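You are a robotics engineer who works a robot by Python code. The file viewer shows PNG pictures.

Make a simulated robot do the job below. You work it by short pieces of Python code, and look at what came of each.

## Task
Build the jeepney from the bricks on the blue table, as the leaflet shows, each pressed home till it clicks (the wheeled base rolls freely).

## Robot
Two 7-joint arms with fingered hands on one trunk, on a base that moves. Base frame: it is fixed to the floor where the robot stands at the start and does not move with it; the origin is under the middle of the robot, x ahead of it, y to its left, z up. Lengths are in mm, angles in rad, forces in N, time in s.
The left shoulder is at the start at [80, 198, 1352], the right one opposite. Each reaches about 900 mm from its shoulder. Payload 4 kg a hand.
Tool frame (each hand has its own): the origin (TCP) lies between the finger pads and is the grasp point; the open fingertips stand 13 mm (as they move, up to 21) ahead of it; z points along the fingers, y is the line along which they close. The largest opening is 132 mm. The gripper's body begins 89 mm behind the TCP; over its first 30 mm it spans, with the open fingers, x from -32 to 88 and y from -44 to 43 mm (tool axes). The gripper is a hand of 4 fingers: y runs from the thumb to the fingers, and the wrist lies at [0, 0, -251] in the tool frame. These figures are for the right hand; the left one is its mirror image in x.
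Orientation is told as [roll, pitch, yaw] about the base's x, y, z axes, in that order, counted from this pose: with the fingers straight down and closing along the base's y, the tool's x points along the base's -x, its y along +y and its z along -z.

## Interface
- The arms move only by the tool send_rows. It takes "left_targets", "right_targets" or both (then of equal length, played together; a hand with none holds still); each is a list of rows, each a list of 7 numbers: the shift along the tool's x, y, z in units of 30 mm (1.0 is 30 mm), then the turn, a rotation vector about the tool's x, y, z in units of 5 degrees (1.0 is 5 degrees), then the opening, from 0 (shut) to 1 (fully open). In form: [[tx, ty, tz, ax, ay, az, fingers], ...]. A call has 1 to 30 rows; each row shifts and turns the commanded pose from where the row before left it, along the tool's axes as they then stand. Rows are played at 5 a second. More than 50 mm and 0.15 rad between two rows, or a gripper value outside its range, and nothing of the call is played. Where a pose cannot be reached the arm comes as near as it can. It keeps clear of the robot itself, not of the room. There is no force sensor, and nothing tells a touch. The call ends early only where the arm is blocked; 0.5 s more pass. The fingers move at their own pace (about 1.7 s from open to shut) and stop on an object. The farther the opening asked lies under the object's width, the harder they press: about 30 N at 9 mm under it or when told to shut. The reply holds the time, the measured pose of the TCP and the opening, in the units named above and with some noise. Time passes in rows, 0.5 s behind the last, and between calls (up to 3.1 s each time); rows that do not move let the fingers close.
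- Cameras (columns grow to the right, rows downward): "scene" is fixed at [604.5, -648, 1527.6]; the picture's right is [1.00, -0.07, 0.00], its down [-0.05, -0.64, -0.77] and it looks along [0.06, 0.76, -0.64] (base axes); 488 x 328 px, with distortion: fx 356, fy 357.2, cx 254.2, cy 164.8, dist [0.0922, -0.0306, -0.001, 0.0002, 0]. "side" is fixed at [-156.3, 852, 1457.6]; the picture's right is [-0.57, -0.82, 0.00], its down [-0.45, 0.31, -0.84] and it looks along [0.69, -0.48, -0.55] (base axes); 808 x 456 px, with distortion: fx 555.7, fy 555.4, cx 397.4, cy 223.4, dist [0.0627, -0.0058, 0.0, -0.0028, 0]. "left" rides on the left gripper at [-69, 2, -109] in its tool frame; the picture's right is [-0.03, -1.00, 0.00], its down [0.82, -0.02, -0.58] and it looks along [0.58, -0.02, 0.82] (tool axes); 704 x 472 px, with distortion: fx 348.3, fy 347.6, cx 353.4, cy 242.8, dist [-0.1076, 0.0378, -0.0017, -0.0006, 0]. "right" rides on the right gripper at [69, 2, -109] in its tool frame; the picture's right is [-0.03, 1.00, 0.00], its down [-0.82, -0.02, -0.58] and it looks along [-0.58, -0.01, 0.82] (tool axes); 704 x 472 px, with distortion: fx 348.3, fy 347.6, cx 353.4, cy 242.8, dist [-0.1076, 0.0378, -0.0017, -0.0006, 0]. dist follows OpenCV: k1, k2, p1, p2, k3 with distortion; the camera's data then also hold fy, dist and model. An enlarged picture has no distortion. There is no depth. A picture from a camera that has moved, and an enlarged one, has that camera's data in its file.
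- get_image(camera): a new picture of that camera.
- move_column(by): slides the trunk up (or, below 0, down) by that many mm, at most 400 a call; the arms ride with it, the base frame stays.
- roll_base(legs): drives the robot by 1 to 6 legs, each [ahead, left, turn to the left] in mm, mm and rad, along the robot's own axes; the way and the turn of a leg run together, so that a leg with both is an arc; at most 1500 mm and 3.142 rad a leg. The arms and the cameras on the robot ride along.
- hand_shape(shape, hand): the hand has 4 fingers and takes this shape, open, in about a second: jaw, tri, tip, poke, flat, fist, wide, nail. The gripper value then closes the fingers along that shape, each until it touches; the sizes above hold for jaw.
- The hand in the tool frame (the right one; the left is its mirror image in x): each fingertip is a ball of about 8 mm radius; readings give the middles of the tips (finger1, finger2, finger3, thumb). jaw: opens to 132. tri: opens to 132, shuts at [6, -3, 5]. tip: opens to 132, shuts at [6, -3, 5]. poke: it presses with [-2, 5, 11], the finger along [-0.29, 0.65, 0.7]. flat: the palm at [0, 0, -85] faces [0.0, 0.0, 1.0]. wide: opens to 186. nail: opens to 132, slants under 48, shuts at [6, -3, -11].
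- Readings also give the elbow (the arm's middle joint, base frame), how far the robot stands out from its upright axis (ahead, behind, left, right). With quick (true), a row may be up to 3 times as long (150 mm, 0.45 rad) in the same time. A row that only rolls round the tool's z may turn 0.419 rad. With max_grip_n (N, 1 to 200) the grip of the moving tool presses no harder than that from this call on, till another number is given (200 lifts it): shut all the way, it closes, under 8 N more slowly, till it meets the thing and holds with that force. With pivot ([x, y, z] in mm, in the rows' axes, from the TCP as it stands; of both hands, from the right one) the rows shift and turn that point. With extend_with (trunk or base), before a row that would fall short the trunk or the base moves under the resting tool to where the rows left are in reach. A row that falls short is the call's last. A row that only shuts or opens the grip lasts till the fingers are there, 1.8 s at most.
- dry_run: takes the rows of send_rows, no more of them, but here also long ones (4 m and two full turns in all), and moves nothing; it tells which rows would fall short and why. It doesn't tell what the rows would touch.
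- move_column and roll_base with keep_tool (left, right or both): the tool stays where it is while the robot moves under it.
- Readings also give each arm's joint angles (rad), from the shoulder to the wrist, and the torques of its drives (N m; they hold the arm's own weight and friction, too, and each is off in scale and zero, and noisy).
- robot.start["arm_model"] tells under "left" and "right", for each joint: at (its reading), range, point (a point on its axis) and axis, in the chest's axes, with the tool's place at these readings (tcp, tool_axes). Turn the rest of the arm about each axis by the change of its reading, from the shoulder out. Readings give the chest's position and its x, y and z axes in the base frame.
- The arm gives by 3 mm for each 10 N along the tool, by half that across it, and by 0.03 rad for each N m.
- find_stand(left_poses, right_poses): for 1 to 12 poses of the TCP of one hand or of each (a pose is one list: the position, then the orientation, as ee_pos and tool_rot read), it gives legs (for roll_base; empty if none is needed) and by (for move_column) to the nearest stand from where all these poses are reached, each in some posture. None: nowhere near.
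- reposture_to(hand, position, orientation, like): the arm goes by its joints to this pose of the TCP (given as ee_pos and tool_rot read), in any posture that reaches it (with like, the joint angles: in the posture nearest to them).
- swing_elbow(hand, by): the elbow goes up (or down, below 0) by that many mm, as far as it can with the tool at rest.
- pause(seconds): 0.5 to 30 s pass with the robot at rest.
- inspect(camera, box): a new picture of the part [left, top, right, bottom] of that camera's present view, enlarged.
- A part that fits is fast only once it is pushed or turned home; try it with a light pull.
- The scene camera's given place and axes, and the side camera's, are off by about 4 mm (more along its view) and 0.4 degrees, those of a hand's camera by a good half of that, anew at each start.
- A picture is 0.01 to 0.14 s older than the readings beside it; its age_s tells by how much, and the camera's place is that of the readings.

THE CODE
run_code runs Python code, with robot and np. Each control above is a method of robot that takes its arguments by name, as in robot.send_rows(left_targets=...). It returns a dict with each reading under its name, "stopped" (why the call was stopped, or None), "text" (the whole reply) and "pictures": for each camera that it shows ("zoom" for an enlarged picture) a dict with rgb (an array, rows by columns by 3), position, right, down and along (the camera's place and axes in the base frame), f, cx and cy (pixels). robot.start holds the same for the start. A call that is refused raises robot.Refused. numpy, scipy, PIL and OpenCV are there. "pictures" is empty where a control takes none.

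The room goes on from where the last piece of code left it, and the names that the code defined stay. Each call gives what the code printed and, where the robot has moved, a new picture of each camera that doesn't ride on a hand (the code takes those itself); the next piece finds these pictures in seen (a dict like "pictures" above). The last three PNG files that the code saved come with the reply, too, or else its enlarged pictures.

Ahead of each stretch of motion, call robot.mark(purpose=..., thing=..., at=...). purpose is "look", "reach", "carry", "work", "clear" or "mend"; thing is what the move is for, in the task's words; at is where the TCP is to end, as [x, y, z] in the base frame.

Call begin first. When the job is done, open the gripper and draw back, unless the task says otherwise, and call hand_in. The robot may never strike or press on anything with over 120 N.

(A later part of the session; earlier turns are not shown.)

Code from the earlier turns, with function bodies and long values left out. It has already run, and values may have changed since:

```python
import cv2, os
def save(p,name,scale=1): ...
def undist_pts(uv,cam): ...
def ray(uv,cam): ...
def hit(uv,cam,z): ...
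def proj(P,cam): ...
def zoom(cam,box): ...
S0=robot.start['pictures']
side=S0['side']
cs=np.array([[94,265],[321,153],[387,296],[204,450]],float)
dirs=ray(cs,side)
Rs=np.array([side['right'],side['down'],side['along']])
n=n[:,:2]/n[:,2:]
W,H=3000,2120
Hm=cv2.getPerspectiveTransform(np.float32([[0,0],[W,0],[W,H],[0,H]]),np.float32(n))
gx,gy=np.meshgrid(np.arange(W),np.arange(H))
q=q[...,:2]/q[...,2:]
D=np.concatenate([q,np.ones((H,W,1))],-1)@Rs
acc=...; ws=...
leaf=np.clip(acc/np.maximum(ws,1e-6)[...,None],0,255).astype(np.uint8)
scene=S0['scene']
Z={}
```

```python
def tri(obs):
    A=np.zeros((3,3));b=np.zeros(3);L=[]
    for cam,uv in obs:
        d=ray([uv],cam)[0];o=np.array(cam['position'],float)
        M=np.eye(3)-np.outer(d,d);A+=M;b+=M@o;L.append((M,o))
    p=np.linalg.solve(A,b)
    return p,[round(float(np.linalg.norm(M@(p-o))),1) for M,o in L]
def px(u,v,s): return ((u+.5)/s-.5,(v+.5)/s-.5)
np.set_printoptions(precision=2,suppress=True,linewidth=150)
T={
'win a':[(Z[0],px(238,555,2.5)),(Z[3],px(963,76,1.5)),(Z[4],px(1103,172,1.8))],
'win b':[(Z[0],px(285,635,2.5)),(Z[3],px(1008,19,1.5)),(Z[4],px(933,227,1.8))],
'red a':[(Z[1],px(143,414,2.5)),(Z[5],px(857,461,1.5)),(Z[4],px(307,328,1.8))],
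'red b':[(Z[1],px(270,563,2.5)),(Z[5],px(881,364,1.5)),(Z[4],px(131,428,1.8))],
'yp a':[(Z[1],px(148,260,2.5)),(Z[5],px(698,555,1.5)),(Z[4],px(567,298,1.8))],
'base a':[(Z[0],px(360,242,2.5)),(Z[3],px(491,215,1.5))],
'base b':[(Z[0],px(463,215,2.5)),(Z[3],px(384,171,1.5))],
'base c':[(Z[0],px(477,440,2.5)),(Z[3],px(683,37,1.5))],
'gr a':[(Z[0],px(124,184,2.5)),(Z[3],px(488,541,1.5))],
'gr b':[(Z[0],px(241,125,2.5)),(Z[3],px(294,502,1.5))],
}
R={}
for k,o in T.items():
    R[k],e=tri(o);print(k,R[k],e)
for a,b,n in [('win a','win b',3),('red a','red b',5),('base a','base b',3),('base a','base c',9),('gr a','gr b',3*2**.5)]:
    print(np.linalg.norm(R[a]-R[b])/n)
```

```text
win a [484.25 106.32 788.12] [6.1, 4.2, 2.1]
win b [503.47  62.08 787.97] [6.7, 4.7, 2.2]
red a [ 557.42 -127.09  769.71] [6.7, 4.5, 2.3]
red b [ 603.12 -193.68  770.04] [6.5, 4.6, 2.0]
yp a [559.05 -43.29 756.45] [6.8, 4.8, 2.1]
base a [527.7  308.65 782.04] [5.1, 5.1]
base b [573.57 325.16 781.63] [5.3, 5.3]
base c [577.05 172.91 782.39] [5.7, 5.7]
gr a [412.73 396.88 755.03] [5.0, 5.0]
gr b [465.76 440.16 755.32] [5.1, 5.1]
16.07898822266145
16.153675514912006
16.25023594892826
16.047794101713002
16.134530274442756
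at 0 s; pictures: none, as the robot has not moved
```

```python
lib=r'''
from scipy.spatial.transform import Rotation as Rot
from scipy.ndimage import map_coordinates
from scipy.optimize import least_squares, minimize
PITCH=16.;SR=4.8;SH=3.4;HR=3.0;CL=0.15
def Rz(a): return Rot.from_euler('z',a).as_matrix()
def mkT(R=np.eye(3),t=(0,0,0)):
    T=np.eye(4);T[:3,:3]=R;T[:3,3]=t;return T
def Txy(x,y,z,deg): return mkT(Rz(np.radians(deg)),(x,y,z))
def ap(T,P): return np.asarray(P,float)@T[:3,:3].T+T[:3,3]
inv=np.linalg.inv
def desc(T):
    e=Rot.from_matrix(T[:3,:3]).as_euler('xyz',degrees=True); return np.r_[T[:3,3],e]
def studs(sp):
    nx,ny=sp[:2]
    return np.array([[(i-(nx-1)/2)*PITCH,(j-(ny-1)/2)*PITCH] for i in range(nx) for j in range(ny)])
def model(sp,step=1.5,ns=20):
    # sp=(nx,ny,h,kind); origin bottom centre. returns points,tangents,type (0 top edge,1 vertical,2 bottom,3 stud outer,4 hole,5 stud foot)
    nx,ny,h,kind=sp; a=nx*8-CL;b=ny*8-CL;P=[];Tn=[];K=[]
    def seg(p,q,k):
        p=np.array(p,float);q=np.array(q,float);L=np.linalg.norm(q-p);n=max(2,int(L/step))
        for s in (np.arange(n)+.5)/n: P.append(p+(q-p)*s);Tn.append((q-p)/L);K.append(k)
    def circ(c,r,k,n=ns):
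        for t in np.arange(n)*2*np.pi/n:
            P.append([c[0]+r*np.cos(t),c[1]+r*np.sin(t),c[2]]);Tn.append([-np.sin(t),np.cos(t),0]);K.append(k)
    if kind=='round':
        circ((0,0,h),a,0,40);circ((0,0,0),a,2,40)
    else:
        cs=[(-a,-b),(a,-b),(a,b),(-a,b)]
        for i in range(4):
            p,q=cs[i],cs[(i+1)%4]
            seg((*p,h),(*q,h),0);seg((*p,0),(*q,0),2);seg((*p,0),(*p,h),1)
    for s in studs(sp):
        circ((*s,h+SH),SR,3);circ((*s,h+SH),HR,4,ns*3//4);circ((*s,h),SR,5)
    return np.array(P),np.array(Tn),np.array(K)
def blocked(P,o,sp,T,eps=0.12):
    Ti=inv(T);p=ap(Ti,P);oo=ap(Ti,o);d=oo-p;d/=np.linalg.norm(d,axis=1,keepdims=True)
    d=np.where(np.abs(d)<1e-9,1e-9,d)
    nx,ny,h,kind=sp
    def cyl(c,r,z0,z1):
        q=p[:,:2]-c;A=(d[:,:2]**2).sum(1);B=(q*d[:,:2]).sum(1);C=(q*q).sum(1)-r*r
        D=B*B-A*C;s=np.sqrt(np.maximum(D,0));t0=(-B-s)/A;t1=(-B+s)/A
        u0=(z0-p[:,2])/d[:,2];u1=(z1-p[:,2])/d[:,2]
        lo=np.maximum(np.maximum(t0,np.minimum(u0,u1)),0);hi=np.minimum(t1,np.maximum(u0,u1))
        return (D>0)&(hi>lo)
    if kind=='round': out=cyl(np.zeros(2),8-CL-eps,eps,h-eps)
    else:
        lo=np.array([-nx*8+CL+eps,-ny*8+CL+eps,eps]);hi=np.array([nx*8-CL-eps,ny*8-CL-eps,h-eps])
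        t0=(lo-p)/d;t1=(hi-p)/d
        out=np.minimum(t0,t1).max(1).clip(0)<np.maximum(t0,t1).min(1)
    for s in studs(sp): out|=cyl(s,SR-eps,h-1,h+SH-eps)
    return out
def cap_blocked(P,o,caps):
    out=np.zeros(len(P),bool);d=o-P;L=np.linalg.norm(d,axis=1,keepdims=True);d=d/L
    for c,r in caps:
        t=((c-P)*d).sum(1).clip(0,L[:,0]); out|=np.linalg.norm(P+d*t[:,None]-c,axis=1)<r
    return out
def edges(items,cam,occ=(),caps=(),kinds=(0,1,2,3,4,5)):
    # items: list of (sp,T) ; returns visible world points, tangents
    o=np.array(cam['position'],float);PP=[];TT=[];KK=[]
    for sp,T in items:
        P,Tn,K=model(sp)
        if sp[3]=='round':
            v=ap(inv(T),o);v=v[:2]/np.linalg.norm(v[:2]);w=np.array([-v[1],v[0]])*(8-CL)
            zz=np.arange(1,sp[2],1.)
            for sg in (1,-1):
                P=np.vstack([P,np.c_[np.tile(sg*w,(len(zz),1)),zz]]);Tn=np.vstack([Tn,np.tile([0,0,1.],(len(zz),1))]);K=np.r_[K,np.ones(len(zz),int)]
        m=np.isin(K,kinds)
        if sp[3]=='base': m&=(K!=1)&(K!=2)
        PP.append(ap(T,P[m]));TT.append(Tn[m]@T[:3,:3].T);KK.append(K[m])
    P=np.vstack(PP);Tn=np.vstack(TT);K=np.concatenate(KK)
    b=np.zeros(len(P),bool)
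    for sp,T in list(items)+list(occ): b|=blocked(P,o,sp,T)
    if len(caps): b|=cap_blocked(P,o,caps)
    uv=proj(P,cam);h,w=cam['rgb'].shape[:2]
    b|=(uv[:,0]<3)|(uv[:,1]<3)|(uv[:,0]>w-4)|(uv[:,1]>h-4)
    return P[~b],Tn[~b],K[~b]
def grads(cam,sig):
    key=('g',round(sig,2))
    c=cam.setdefault('_c',{})
    if key not in c:
        im=np.sqrt(cam['rgb'].astype(np.float32)+8)*16
        im=cv2.GaussianBlur(im,(0,0),sig)
        c[key]=np.concatenate([cv2.Sobel(im,cv2.CV_32F,1,0)/8,cv2.Sobel(im,cv2.CV_32F,0,1)/8],2)*max(sig,1)
    return c[key]
def samp(G,uv):
    h,w=G.shape[:2];u=uv[...,0].clip(0,w-1.001);v=uv[...,1].clip(0,h-1.001)
    i=v.astype(int);j=u.astype(int);a=(v-i)[...,None];b=(u-j)[...,None]
    return G[i,j]*(1-a)*(1-b)+G[i+1,j]*a*(1-b)+G[i,j+1]*(1-a)*b+G[i+1,j+1]*a*b
def nrm(P,Tn,cam):
    t=proj(P+Tn*.1,cam)-proj(P,cam);t/=np.linalg.norm(t,axis=1,keepdims=True)+1e-12
    return np.c_[-t[:,1],t[:,0]]
def escore(G,uv,n):
    g=samp(G,uv);gn=g[...,:3]*n[:,:1]+g[...,3:]*n[:,1:];gt=-g[...,:3]*n[:,1:]+g[...,3:]*n[:,:1]
    a=np.sqrt((gn**2).sum(-1)+.25);b=np.sqrt((gt**2).sum(-1)+.25)
    return np.log1p(a/4)-0.6*np.log1p(b/4)
def dT(v,T,c=(0,0,0)):
    c=np.array(c,float);R=Rot.from_rotvec(np.radians(v[3:6])).as_matrix()
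    return T@mkT(R,c-R@c+np.array(v[:3]))
def fit(items,T,cams,dof=(0,1,5),rng=4,rot=4,occ=(),caps=None,kinds=(0,1,2,3,4,5),c=None,prior=None):
    # items: (sp,Trel) in the body frame T
    if c is None: c=(0,0,items[0][0][2])
    def prep(T):
        D=[]
        for k,cam in enumerate(cams):
            P,Tn,K=edges([(sp,T@Tr) for sp,Tr in items],cam,occ,(caps[k] if caps else ()),kinds)
            if len(P)<10: continue
            mmpx=np.mean((P-cam['position'])@np.array(cam['along']))/cam['f']
            D.append((cam,ap(inv(T),P),nrm(P,Tn,cam),mmpx))
        return D
    def sc(v,T,D,smm,sub=1):
        T2=dT(v,T,c);s=0;n=0
        for cam,P,nn,mmpx in D:
            G=grads(cam,max(0.8,round(smm/mmpx*4)/4));s+=escore(G,proj(ap(T2,P[::sub]),cam),nn[::sub]).sum();n+=len(P[::sub])
        return s/n
    D=prep(T)
    if rng>0:
        best=(-9,None);sub=max(1,sum(len(d[1]) for d in D)//500)
        xs=np.arange(-rng,rng+.01,.75)
        for r in (np.arange(-rot,rot+.01,1.5) if rot>0 and 5 in dof else [0]):
            T2=dT(np.array([0,0,0,0,0,r]),T,c);tot=0
            off=np.array([[x,y,0] for x in xs for y in xs])
            for cam,P,nn,mmpx in D:
                Q=ap(T2,P[::sub])[None]+(off@T[:3,:3].T)[:,None]
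                uv=proj(Q.reshape(-1,3),cam).reshape(len(off),-1,2)
                tot=tot+escore(grads(cam,max(0.8,round(.45/mmpx*4)/4)),uv,nn[::sub]).sum(1)
            i=np.argmax(tot)
            if tot[i]>best[0]: best=(tot[i],np.r_[off[i],0,0,r])
        T=dT(best[1],T,c)
    for smm in (.4,.2):
        D=prep(T)
        def f(x):
            v=np.zeros(6);v[list(dof)]=x;return -sc(v,T,D,smm)
        n=len(dof);r=minimize(f,np.zeros(n),method='Nelder-Mead',options=dict(initial_simplex=np.vstack([np.zeros(n),np.eye(n)*smm*1.5]),xatol=.01,fatol=1e-5,maxfev=250*n))
        v=np.zeros(6);v[list(dof)]=r.x;T=dT(v,T,c)
    return T,-r.fun
def overlay(cam,items,scale=2,occ=(),caps=(),crop=None,col=(0,255,255)):
    im=cv2.resize(cam['rgb'].astype(np.uint8),None,fx=scale,fy=scale,interpolation=cv2.INTER_CUBIC)
    P,_,_=edges(items,cam,occ,caps);uv=(proj(P,cam)+.5)*scale-.5
    for u,v in uv: cv2.circle(im,(int(round(u*16)),int(round(v*16))),13,col,-1,cv2.LINE_AA,4)
    if crop is not None:
        lo=np.maximum(uv.min(0)-crop,0).astype(int);hi=(uv.max(0)+crop).astype(int);im=im[lo[1]:hi[1],lo[0]:hi[0]]
    return im
def tile(ims,cols,H=400,W=None):
    W=W or H;out=np.zeros((((len(ims)-1)//cols+1)*H,cols*W,3),np.uint8)
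    for i,im in enumerate(ims):
        s=min(H/im.shape[0],W/im.shape[1]);q=cv2.resize(im,(int(im.shape[1]*s),int(im.shape[0]*s)),interpolation=cv2.INTER_AREA if s<1 else cv2.INTER_CUBIC)
        out[i//cols*H:i//cols*H+q.shape[0],i%cols*W:i%cols*W+q.shape[1]]=q
    return out
SIZE={'scene':(488,328),'side':(808,456),'left':(704,472),'right':(704,472)}
def zoom_at(name,cam,P,rad,maxz=6):
    W,H=SIZE[name];uv=proj(P,cam)[0];d=(np.array(P)-cam['position'])@np.array(cam['along'])
    hh=min(max(rad/d*cam['f'],H/maxz/2),H/2);ww=hh*W/H
    u=np.clip(uv[0],ww,W-ww);v=np.clip(uv[1],hh,H-hh)
    return zoom(name,np.round([u-ww,v-hh,u+ww,v+hh]))
'''
open('lib1.py','w').write(lib);exec(lib)
zl=zoom('left',[205,0,325,80]);zp=zoom('left',[400,0,520,80])
save(zl,'z0.png',1.8);save(zp,'z1.png',1.8)
print({k:v for k,v in zl.items() if k!='rgb'})
```

```text
{'position': array([ 449.1,  341.5, 1077.1]), 'right': array([ 0.02, -1.  , -0.  ]), 'down': array([-0.82, -0.02,  0.58]), 'along': array([-0.58, -0.01, -0.82]), 'f': 1818.2, 'cx': 837.5, 'cy': 1343.1, 'age_s': 0.016}
at 0 s; pictures: z0.png, z1.png
```

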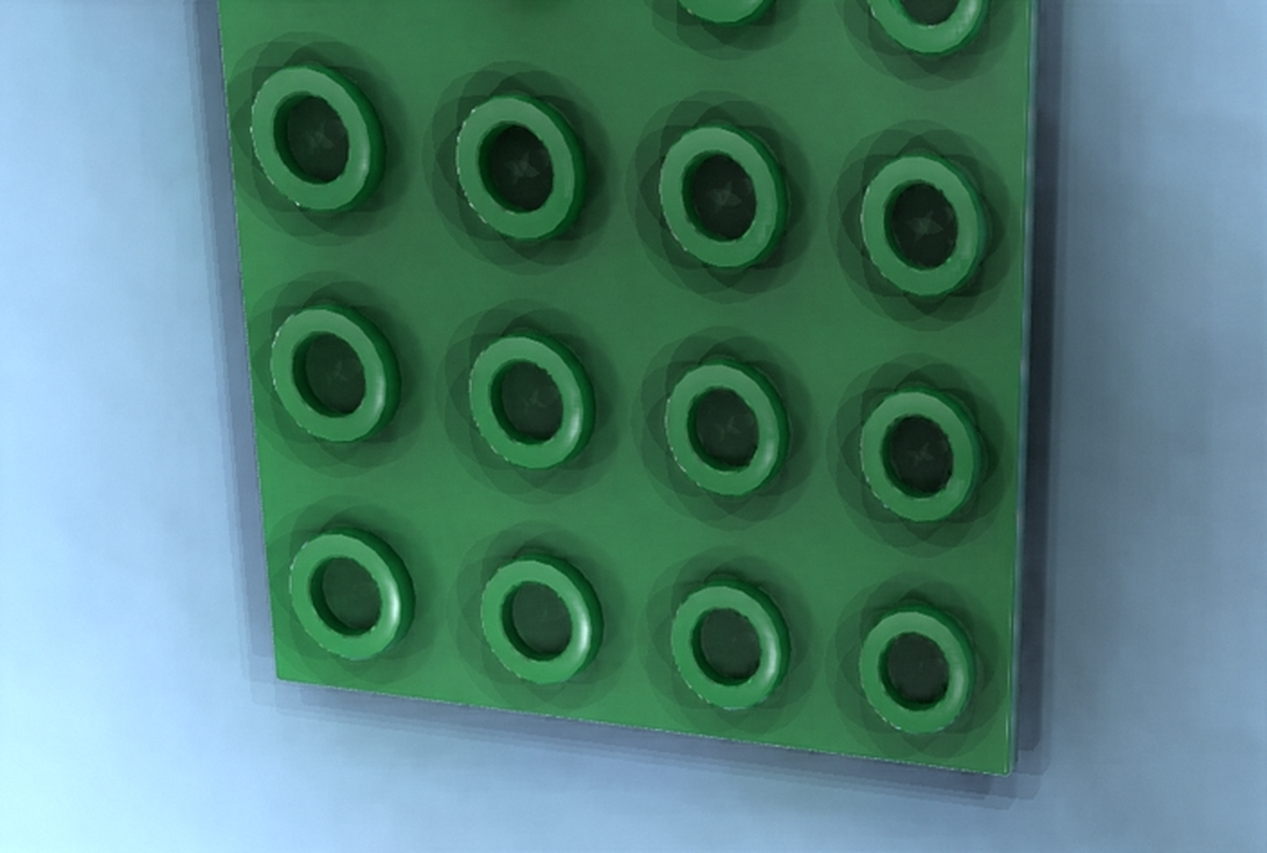

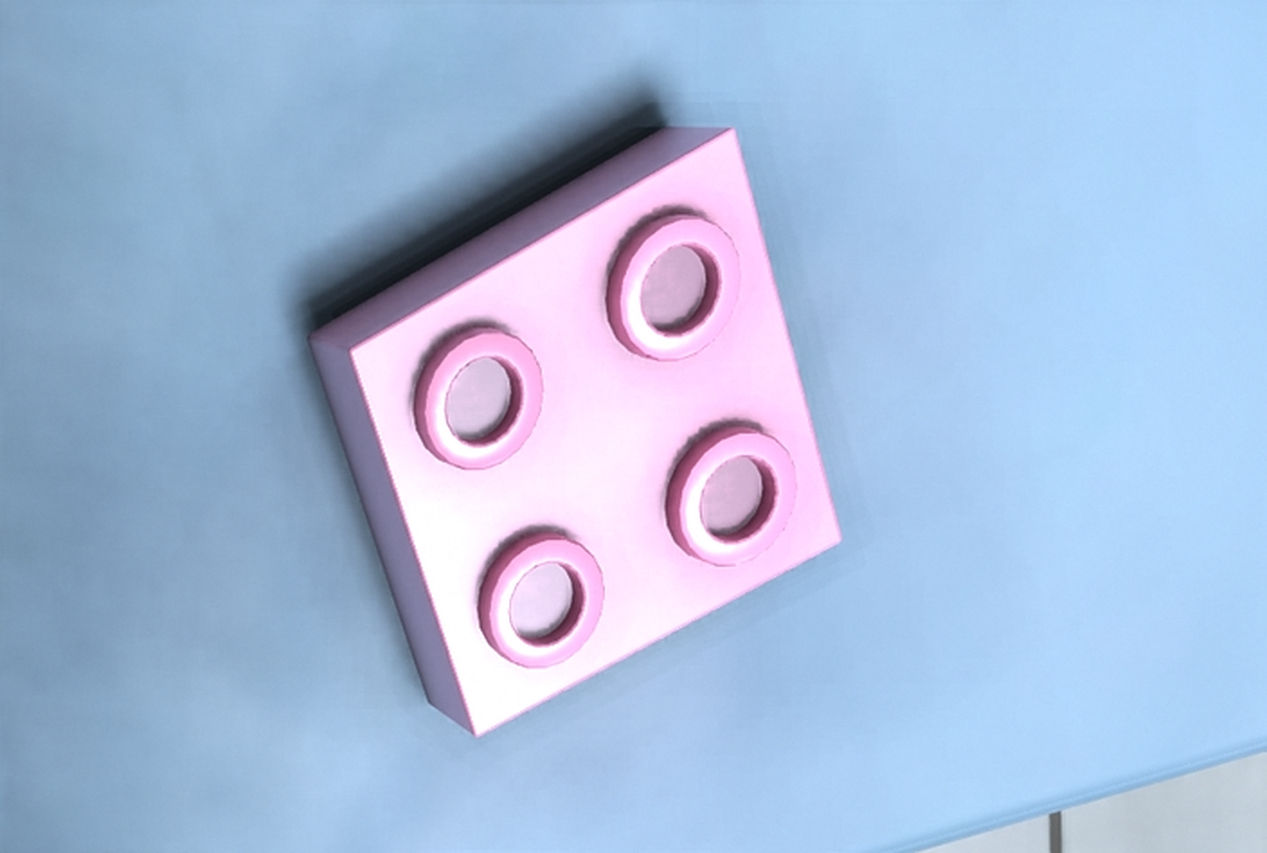

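```python
SR=4.7;HR=2.9;SH=4.0
ZT=747.
BR=19.2;PL=6.4;WN=38.4
zz=zoom('scene',[360,220,430,280]); Z[6]=zz
# name: spec, view, first stud px, last stud px (same row, along x), scale
init={
'base':((10,4,32.,'base'),0,[(360,242),(477,440),(463,215),(586,408)]),
'greenA':((4,4,PL,'b'),0,[(124,184),(226,185),(142,124),(241,125)]),
'pink':((2,2,BR,'b'),0,[(135,355),(170,343),(119,336),(153,323)]),
'w4a':((4,1,WN,'b'),0,[(238,555),(285,635)]),
'w4b':((4,1,WN,'b'),0,[(679,204),(696,142)]),
'blue':((4,2,BR,'b'),0,[(883,178),(988,184),(885,158),(988,163)]),
'w2a':((2,1,WN,'b'),0,[(1061,238),(1092,228)]),
'lampA':((1,1,BR,'round'),0,[(749,360)]),
'y6a':((6,1,PL,'b'),0,[(968,484),(1074,383)]),
'brown':((4,2,BR,'b'),0,[(598,576),(714,548),(586,549),(702,522)]),
'orange':((4,1,BR,'b'),0,[(888,667),(948,592)]),
'y24':((4,2,PL,'b'),1,[(167,287),(266,234),(148,260),(245,208)]),
'greenB':((4,4,PL,'b'),1,[(481,306),(600,320),(493,214),(607,227)]),
'lampB':((1,1,BR,'round'),1,[(973,186)]),
'w2b':((2,1,WN,'b'),1,[(334,373),(375,368)]),
'redA':((6,1,BR,'b'),1,[(143,414),(270,563)]),
'redB':((6,1,BR,'b'),1,[(787,354),(881,528)]),
'r22':((2,2,PL,'b'),1,[(618,583),(662,584),(616,544),(659,545)]),
'y6b':((6,1,PL,'b'),2,[(85,100),(127,172)]),
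'grey':((2,2,BR,'b'),2,[(535,768),(560,747),(503,747),(526,728)]),
}
SP={};PS={}
for k,(sp,vi,pts) in init.items():
    P=hit([px(u,v,2.5) for u,v in pts],Z[vi],ZT+sp[2]+SH)
    c=P.mean(0);a=0 if len(P)==1 else np.degrees(np.arctan2(*(P[1]-P[0])[[1,0]]))
    SP[k]=sp;PS[k]=Txy(c[0],c[1],ZT,a)
    print(k,c[:2],round(a,1), np.linalg.norm(P[1]-P[0])/(sp[0]-1) if len(P)>1 else '')
save(zz,'z0.png',2)
```

```text
base [579.38 253.19] -69.7 16.01104054400782
greenA [443.35 420.47] -5.1 16.12327407277309
pink [438.22 267.18] 25.8 16.064379489402178
w4a [498.52  88.77] -65.9 16.08715938252233
w4b [680.32 345.03] 76.4 16.005568677613127
blue [798.36 363.87] -9.6 16.27092533188163
w2a [848.91 287.73] 22.2 16.244180548848476
lampA [698.51 234.3 ] 0 
y6a [811.17 193.76] 47.2 16.34966509840309
brown [648.79 122.27] 14.7 16.111578184839694
orange [748.88  70.86] 52.9 15.797935956065112
y24 [588.81 -33.53] 30.3 16.12410289613213
greenB [728.27 -53.54] -12.4 16.138454801897712
lampB [911.62 -35.05] 0 
w2b [ 644.   -122.06] 4.1 15.770240049868129
redA [ 585.44 -155.71] -55.6 16.189504277857736
redB [ 824.07 -152.11] -77.1 16.035238404415107
r22 [ 744.05 -191.58] -5.6 16.084453936337475
y6b [766.64 619.89] -79.1 15.731417564521607
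grey [884.7  113.14] 40.9 17.118995928416776
at 0 s; pictures: z0.png
```

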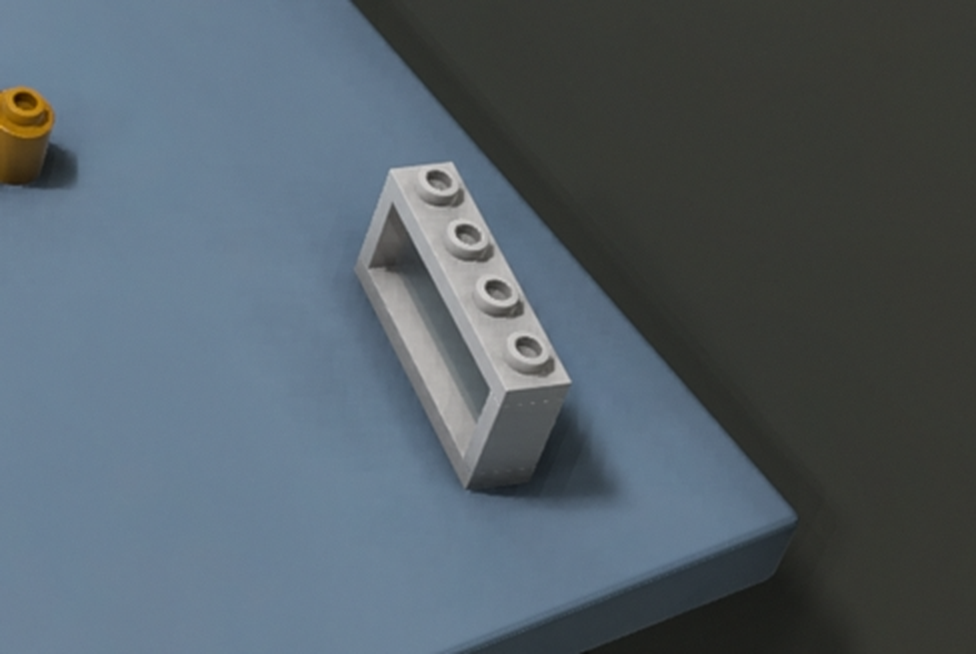

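```python
import time
P=hit([px(439,181,2),px(528,348,2)],Z[6],ZT+WN+SH);c=P.mean(0)
SP['w4c']=(4,1,WN,'b');PS['w4c']=Txy(c[0],c[1],ZT,np.degrees(np.arctan2(*(P[1]-P[0])[[1,0]])))
I4=np.eye(4)
VS={};FS={};ims=[];t0=time.time()
for k in SP:
    c=ap(PS[k],[0,0,SP[k][2]/2]);VS[k]=zoom_at('scene',scene,c,SP[k][0]*8+8)
    T,s=fit([(SP[k],I4)],PS[k],[VS[k]],rng=2.3,rot=3)
    FS[k]=T;print(k,desc(T),round(s,2))
    ims.append(overlay(VS[k],[(SP[k],T)],2.5,crop=25))
save(tile(ims,6,300),'z0.png');print(time.time()-t0)
```

```text
base [579.31 253.29 747.     0.     0.   -69.98] 1.45
greenA [443.4  422.15 747.     0.     0.    -5.41] 1.31
pink [437.84 267.86 747.     0.     0.    29.33] 1.6
w4a [498.42  88.63 747.     0.     0.   -66.82] 1.39
w4b [680.41 346.28 747.     0.     0.    76.48] 1.49
blue [798.84 365.25 747.     0.     0.   -10.45] 1.42
w2a [849.13 288.5  747.     0.     0.    21.39] 1.45
lampA [698.86 233.25 747.     0.     0.     5.98] 1.49
y6a [811.34 193.69 747.     0.     0.    46.34] 1.51
brown [648.9  122.68 747.     0.     0.    14.19] 1.54
orange [749.15  70.91 747.     0.     0.    53.28] 1.44
y24 [588.97 -33.54 747.     0.     0.    30.31] 1.6
greenB [728.46 -53.22 747.     0.     0.   -12.64] 1.55
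lampB [912.55 -35.87 747.     0.     0.     4.65] 1.42
w2b [ 644.26 -121.54  747.      0.      0.      4.21] 1.49
redA [ 585.73 -156.24  747.      0.      0.    -55.54] 1.51
redB [ 824.42 -152.1   747.      0.      0.    -77.42] 1.42
r22 [ 744.47 -191.79  747.      0.      0.     -6.18] 1.53
y6b [767.06 621.88 747.     0.     0.   -79.13] 1.35
grey [884.81 113.02 747.     0.     0.    40.96] 1.25
w4c [ 996.98 -105.76  747.      0.      0.    -86.24] 1.39
24.78585171699524
at 0 s; pictures: z0.png
```

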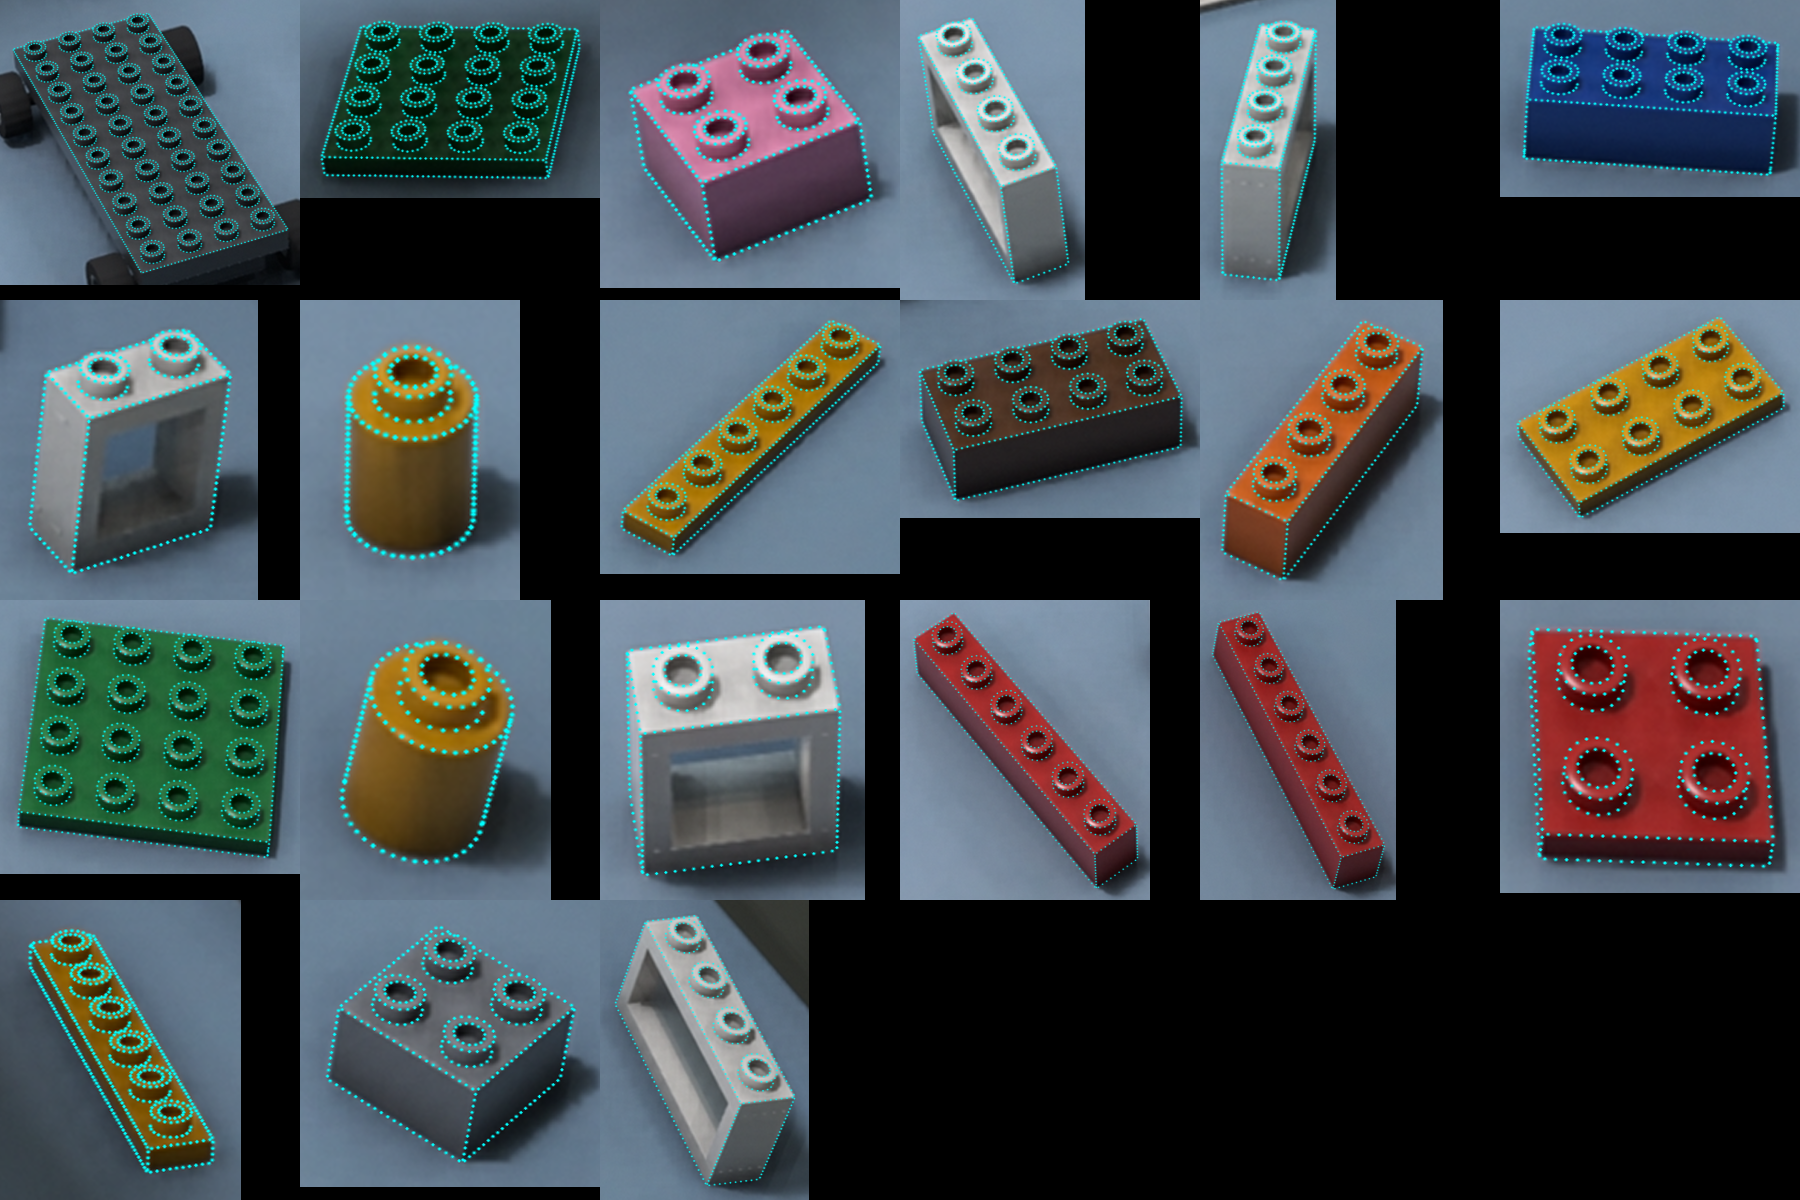

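```python
CAM0={k:S0[k] for k in S0}
vis={'side':['base','greenA','pink','w4a','y6a','w2a','grey','redA','w2b','r22','y24','lampB','lampA','brown'],
     'right':['w4a','brown','orange','y24','greenB','w2b','redA','redB','r22','grey'],
     'left':['greenA','pink']}
off={'side':(-10,-7),'right':(-6,-6),'left':(-5,-5)}
OB=[('scene',k,VS[k],FS[k]) for k in SP];ims=[]
for cn,ks in vis.items():
  for k in ks:
    T0=FS[k].copy();T0[:2,3]+=off[cn]
    c=ap(T0,[0,0,SP[k][2]/2]);v=zoom_at(cn,CAM0[cn],c,SP[k][0]*8+16)
    T,s=fit([(SP[k],I4)],T0,[v],rng=7.5,rot=0)
    print(cn,k,(desc(T)-desc(FS[k]))[[0,1,5]],round(s,2));OB.append((cn,k,v,T))
    ims.append(overlay(v,[(SP[k],T)],2,crop=25))
save(tile(ims,7,260),'z0.png')
```

```text
side base [-11.07  -4.29  -0.06] 1.06
side greenA [-11.26  -3.54  -0.08] 1.39
side pink [-10.96  -3.81  -0.31] 1.59
side w4a [-10.77  -4.3   -0.08] 1.46
side y6a [-11.94  -4.63   0.1 ] 1.6
side w2a [-12.22  -5.3   -0.77] 1.51
side grey [-12.13  -5.    -0.23] 1.25
side redA [-10.72  -4.27   0.01] 1.57
side w2b [-10.95  -4.44  -0.78] 1.4
side r22 [-11.22  -4.36   0.27] 1.53
side y24 [-10.91  -4.27   0.05] 1.57
side lampB [-12.5   -4.47  -0.78] 1.23
side lampA [-11.5  -4.4  -1.4] 1.55
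side brown [-11.14  -4.42  -0.05] 1.08
right w4a [-6.84 -6.2   0.13] 1.46
right brown [-7.23 -5.97  0.11] 1.48
right orange [-7.55 -5.98  0.02] 1.57
right y24 [-6.71 -5.74  0.03] 1.5
right greenB [-7.32 -5.66  0.08] 1.47
right w2b [-6.73 -5.76 -0.31] 1.23
right redA [-6.4  -5.67  0.22] 1.52
right redB [-7.7  -5.39  0.13] 1.49
right r22 [-7.07 -5.09  0.25] 1.47
right grey [-8.36 -6.24 -0.36] 1.34
left greenA [-9.21 -7.92 -0.09] 1.13
left pink [-9.17 -9.92 -0.37] 1.32
at 0 s; pictures: z0.png
```

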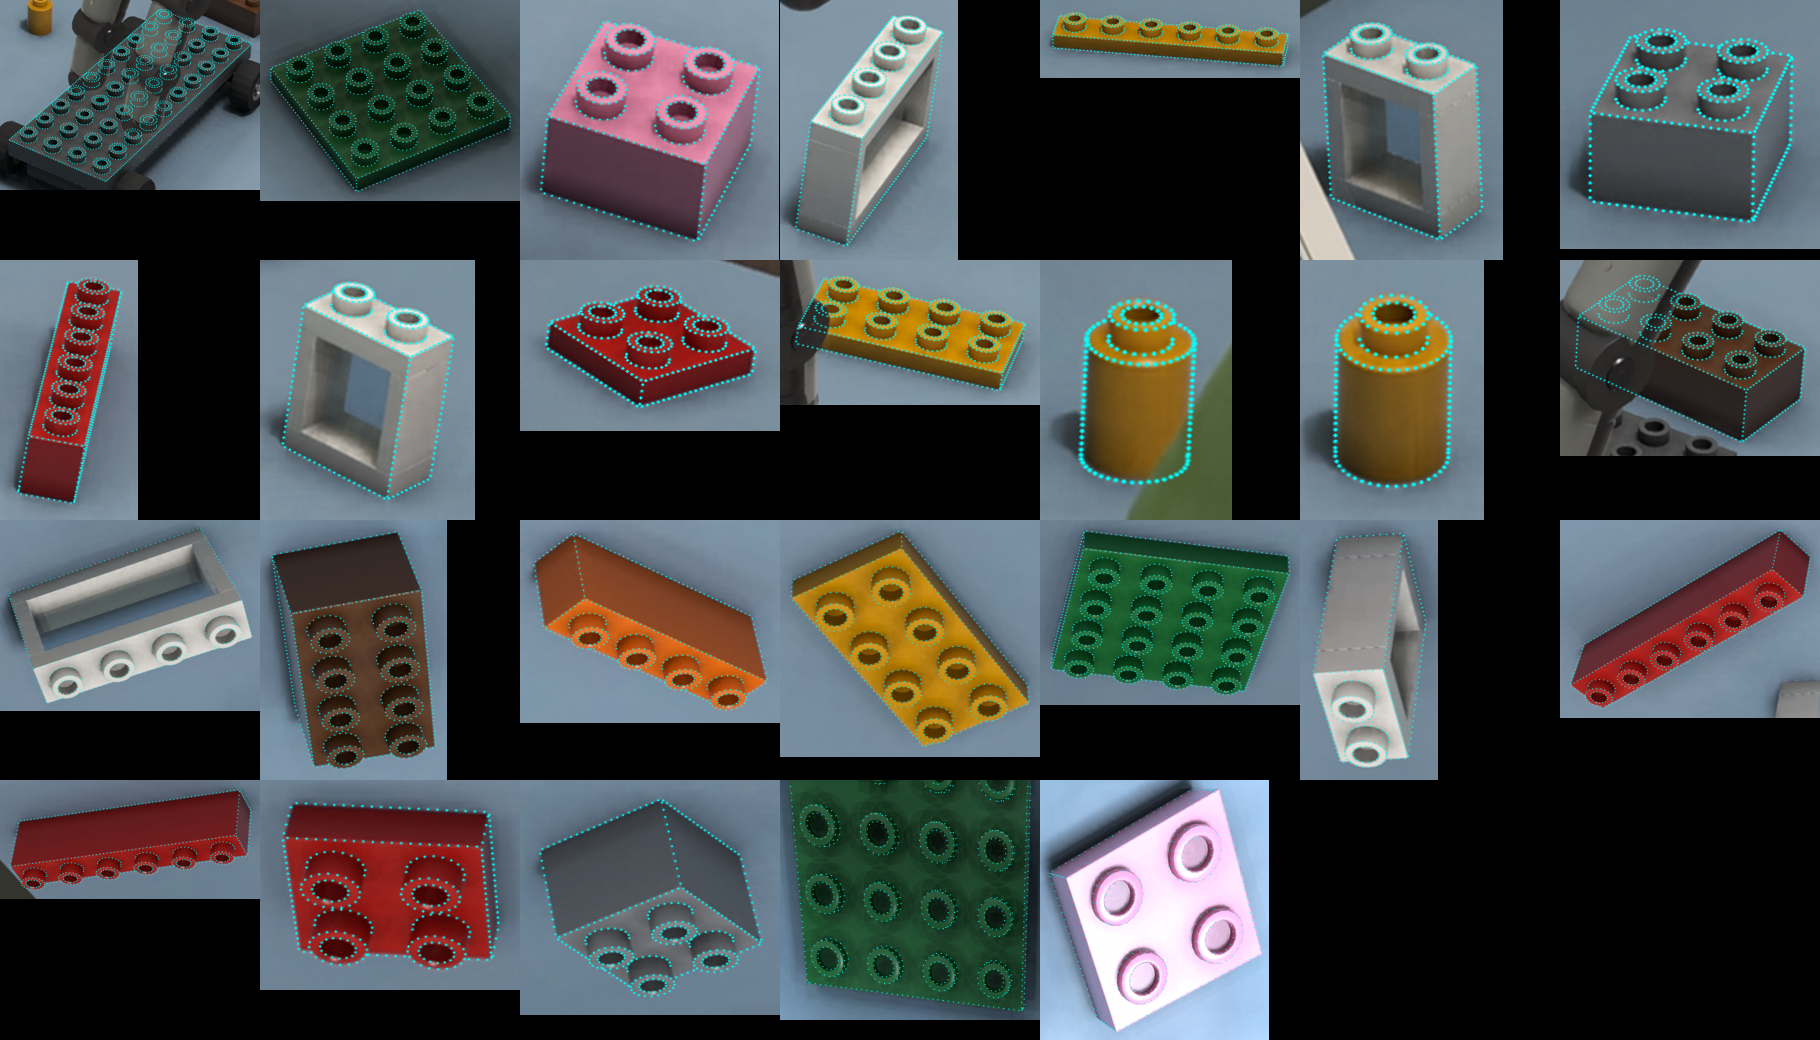

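```python
tests=[o for o in OB if (o[0],o[1]) in [('right','y24'),('right','greenB'),('side','pink'),('side','greenA'),('right','w4a'),('right','orange')]]
for sh in (3.6,4.0,4.3,4.6,5.0):
    SH=sh;print(sh,[round(fit([(SP[k],I4)],T,[v],dof=(0,1,2,5),rng=0)[1],3) for cn,k,v,T in tests])
SH=4.3
for cl in (0.0,0.1,0.2,0.35):
    CL=cl;print(cl,[round(fit([(SP[k],I4)],T,[v],dof=(0,1,2,5),rng=0)[1],3) for cn,k,v,T in tests])
CL=.15
```

```text
3.6 [np.float64(1.32), np.float64(1.524), np.float64(1.354), np.float64(1.45), np.float64(1.42), np.float64(1.378)]
4.0 [np.float64(1.392), np.float64(1.598), np.float64(1.462), np.float64(1.577), np.float64(1.499), np.float64(1.469)]
4.3 [np.float64(1.403), np.float64(1.6), np.float64(1.47), np.float64(1.594), np.float64(1.501), np.float64(1.478)]
4.6 [np.float64(1.377), np.float64(1.558), np.float64(1.414), np.float64(1.541), np.float64(1.457), np.float64(1.413)]
5.0 [np.float64(1.286), np.float64(1.455), np.float64(1.251), np.float64(1.416), np.float64(1.352), np.float64(1.271)]
0.0 [np.float64(1.385), np.float64(1.592), np.float64(1.446), np.float64(1.567), np.float64(1.468), np.float64(1.468)]
0.1 [np.float64(1.398), np.float64(1.598), np.float64(1.465), np.float64(1.586), np.float64(1.492), np.float64(1.476)]
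0.2 [np.float64(1.407), np.float64(1.6), np.float64(1.471), np.float64(1.6), np.float64(1.508), np.float64(1.48)]
0.35 [np.float64(1.414), np.float64(1.595), np.float64(1.452), np.float64(1.607), np.float64(1.517), np.float64(1.474)]
at 0 s; pictures: none, as the robot has not moved
```

```python
SH=4.2;CL=.2
lib=r'''
def camT(cam):
    R=np.array([cam['right'],cam['down'],cam['along']],float).T
    U,_,Vt=np.linalg.svd(R);return mkT(U@Vt,cam['position'])
def withT(cam,T):
    c=dict(cam);c['_c']=cam.setdefault('_c',{});c['right'],c['down'],c['along'],c['position']=T[:3,0],T[:3,1],T[:3,2],T[:3,3];return c
def V2T(v): return mkT(Rot.from_rotvec(np.radians(v[3:6])).as_matrix(),v[:3])
def T2V(T): return np.r_[T[:3,3],np.degrees(Rot.from_matrix(T[:3,:3]).as_rotvec())]
def corr(name,cam): return withT(cam,camT(cam)@V2T(DEL[name]))
def keypts(sp):
    s=studs(sp);a=s.max(0)
    P=np.unique(np.array([[x*a[0],y*a[1],sp[2]+2.] for x in(-1,1) for y in(-1,1)]),axis=0);return P
def mkobs(cn,k,v,T,grp=None,vraw=None):
    # T fitted with camera v ; vraw is the uncorrected camera
    P=keypts(SP[k]);Pc=ap(inv(camT(v))@T,P)
    return dict(cn=cn,k=k,Tc=camT(vraw if vraw is not None else v),n=Pc[:,:2]/Pc[:,2:],d=Pc[:,2].mean(),P=P,grp=grp,f=v['f'])
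def BA(obs,verbose=True):
    global ZT
    names=sorted(set(o['k'] for o in obs));cn=['scene','side','left','right'];grps=sorted(set(o['grp'] for o in obs if o['grp'] is not None))
    x0=np.r_[np.concatenate([DEL[c] for c in cn]),ZT,DH[0],np.concatenate([desc(PS[k])[[0,1,5]] for k in names]),np.zeros(6*len(grps))]
    ng=26+3*len(names)
    def res(x,split=False):
        D={c:V2T(x[6*i:6*i+6]) for i,c in enumerate(cn)};r=[]
        G={g:V2T(x[ng+6*i:ng+6*i+6]) for i,g in enumerate(grps)}
        for o in obs:
            i=names.index(o['k']);p=x[26+3*i:29+3*i];T=Txy(p[0],p[1],x[24]+(x[25] if o['k'].startswith('base') else 0),p[2])
            Tc=o['Tc']@D[o['cn']]
            if o['grp'] is not None: Tc=Tc@G[o['grp']]
            Pc=ap(inv(Tc)@T,o['P']);r.append(((Pc[:,:2]/Pc[:,2:]-o['n'])*o['d']).ravel()/(0.1+0.2*o['d']/o['f']))
        if split: return r
        for i,c in enumerate(cn):
            s=[3,3,5,.3,.3,.3] if i<2 else [1.6,1.6,2.5,.2,.2,.2];r.append(x[6*i:6*i+6]/s)
        for i in range(len(grps)): r.append(x[ng+6*i:ng+6*i+6]/[.4,.4,.4,.06,.06,.06])
        return np.concatenate(r)
    s=least_squares(res,x0,loss='soft_l1',f_scale=2.5);x=s.x
    sd=np.sqrt(np.diag(np.linalg.pinv(s.jac.T@s.jac)))
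    for i,c in enumerate(cn):
        DEL[c]=x[6*i:6*i+6]
        if verbose: print(c,DEL[c],'+-',sd[6*i:6*i+6])
    ZT=x[24];DH[0]=x[25]
    for i,k in enumerate(names): p=x[26+3*i:29+3*i];PS[k]=Txy(p[0],p[1],ZT+(x[25] if k.startswith('base') else 0),p[2])
    rr=res(x,True)
    if verbose: print('ZT',round(ZT,2),round(sd[24],2),'dh',round(x[25],2),'rms',np.sqrt(np.mean(np.concatenate(rr)**2)),[(o['cn'],o['k'],round(float(np.abs(q).max()),1)) for o,q in zip(obs,rr) if np.abs(q).max()>3],'pos sd',sd[26:28])
'''
open('lib2.py','w').write(lib);exec(lib)
DEL={c:np.zeros(6) for c in ['scene','side','left','right']};DH=[0.]
OBS=[]
for cn,k,v,T in OB:
    T,s=fit([(SP[k],I4)],T,[v],dof=(0,1,2,5),rng=0)
    OBS.append(mkobs(cn,k,v,T,grp=(cn+'0' if cn in('left','right') else None)))
BA(OBS)
for k in PS: print(k,desc(PS[k])[[0,1,5]])
```

```text
scene [-2.32  3.36 -6.29  0.   -0.23  0.09] +- [1.82 1.56 1.63 0.04 0.08 0.07]
side [ 2.46 -3.23  1.41  0.04 -0.13  0.01] +- [1.83 1.46 1.61 0.03 0.08 0.06]
left [-1.92 -1.56  1.07  0.06 -0.02 -0.17] +- [1.34 1.39 1.41 0.18 0.15 0.13]
right [ 0.07  0.25 -2.26 -0.06 -0.1   0.03] +- [1.2  1.22 1.49 0.06 0.09 0.09]
ZT 748.79 1.4 dh 0.04 rms 0.2973266036395095 [] pos sd [1.31 1.33]
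base [571.79 246.61 -69.93]
greenA [435.28 416.12  -5.37]
pink [430.13 261.58  29.17]
w4a [491.22  81.91 -66.73]
w4b [672.65 339.37  76.59]
blue [790.79 358.04 -10.52]
w2a [841.15 281.02  21.07]
lampA [691.17 226.48 148.52]
y6a [803.62 186.72  46.39]
brown [641.52 115.9   14.16]
orange [741.8   64.    53.28]
y24 [581.96 -40.16  30.28]
greenB [721.34 -60.   -12.61]
lampB [905.01 -42.81  -4.41]
w2b [ 637.47 -128.38    3.92]
redA [ 579.02 -162.93  -55.41]
redB [ 817.35 -158.94  -77.31]
r22 [ 737.63 -198.42   -6.05]
y6b [758.55 614.69 -79.04]
grey [877.08 105.79  40.78]
w4c [ 989.3  -112.74  -86.13]
at 0 s; pictures: none, as the robot has not moved
```

```python
sc=corr('scene',scene);sd_=corr('side',side)
print('table corners',hit([[424,268]],sc,ZT),hit([[605,195],[18,383]],sd_,ZT))
print('edge pts',hit([[224,327],[156,124]],sc,ZT),hit([[372,455]],sd_,ZT))
LF={'TL':tri([(sc,(217,26)),(sd_,(94,265))]),'TR':tri([(sc,(256,69)),(sd_,(321,153))]),'BR':tri([(sc,(217,143)),(sd_,(387,296))]),'BL':tri([(sc,(189,92)),(sd_,(204,450))])}
print(LF); print('foot',hit([[266,133]],sc,ZT),hit([[129,389]],sd_,ZT))
def topview(cam,z,x0=-100,x1=1100,y0=-400,y1=900,s=1):
    X,Y=np.meshgrid(np.arange(x0,x1,1/s),np.arange(y1,y0,-1/s))
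    uv=proj(np.stack([X,Y,X*0+z],-1).reshape(-1,3),cam).reshape(*X.shape,2).astype(np.float32)
    return cv2.remap(cam['rgb'],uv[...,0],uv[...,1],cv2.INTER_CUBIC)
im=topview(sc,ZT).copy()
def m2p(p): return (int(p[0]+100),int(900-p[1]))
for k in PS:
    a,b=SP[k][0]*8,SP[k][1]*8
    cv2.polylines(im,[np.array([m2p(p) for p in ap(PS[k],[[-a,-b,0],[a,-b,0],[a,b,0],[-a,b,0]])])],True,(255,255,0),1)
    cv2.putText(im,k,m2p(PS[k][:2,3]+[15,-15]),0,.5,(255,255,255),1)
cv2.polylines(im,[np.array([m2p(LF[k][0]) for k in ['TL','TR','BR','BL']])],True,(255,0,0),2)
for x in range(0,1100,100): cv2.putText(im,str(x),m2p((x,-390)),0,.4,(0,255,0),1)
for y in range(-300,900,100): cv2.putText(im,str(y),m2p((-95,y)),0,.4,(0,255,0),1)
save(im,'z0.png')
lc=corr('left',S0['left'])
print('base front',hit([[470,104],[400,125],[565,140],[392,250]],lc,250))
save(zoom('scene',[0,230,170,328]),'z1.png',2)
save(zoom('scene',[0,0,300,230]),'z2.png',2.5)
```

```text
table corners [[1056.54 -157.33  748.79]] [[ 553.64 -278.48  748.79]
 [ 704.53  987.61  748.79]]
edge pts [[ 559.42 -272.73  748.79]
 [ 298.55  545.41  748.79]] [[268.22 600.19 748.79]]
{'TL': (array([ 553.11,  838.36, 1013.63]), [0.7, 0.7]), 'TR': (array([ 682.83,  439.22, 1013.5 ]), [0.1, 0.1]), 'BR': (array([536.95, 395.89, 754.56]), [0.4, 0.4]), 'BL': (array([410.72, 790.71, 750.84]), [1.0, 1.0])}
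foot [[721.99 453.76 748.79]] [[590.15 851.07 748.79]]
base front [[ 267.49   71.49  250.  ]
 [ 211.96  229.3   250.  ]
 [ 194.49 -187.55  250.  ]
 [-155.15  216.58  250.  ]]
at 0 s; pictures: z0.png, z1.png, z2.png
```

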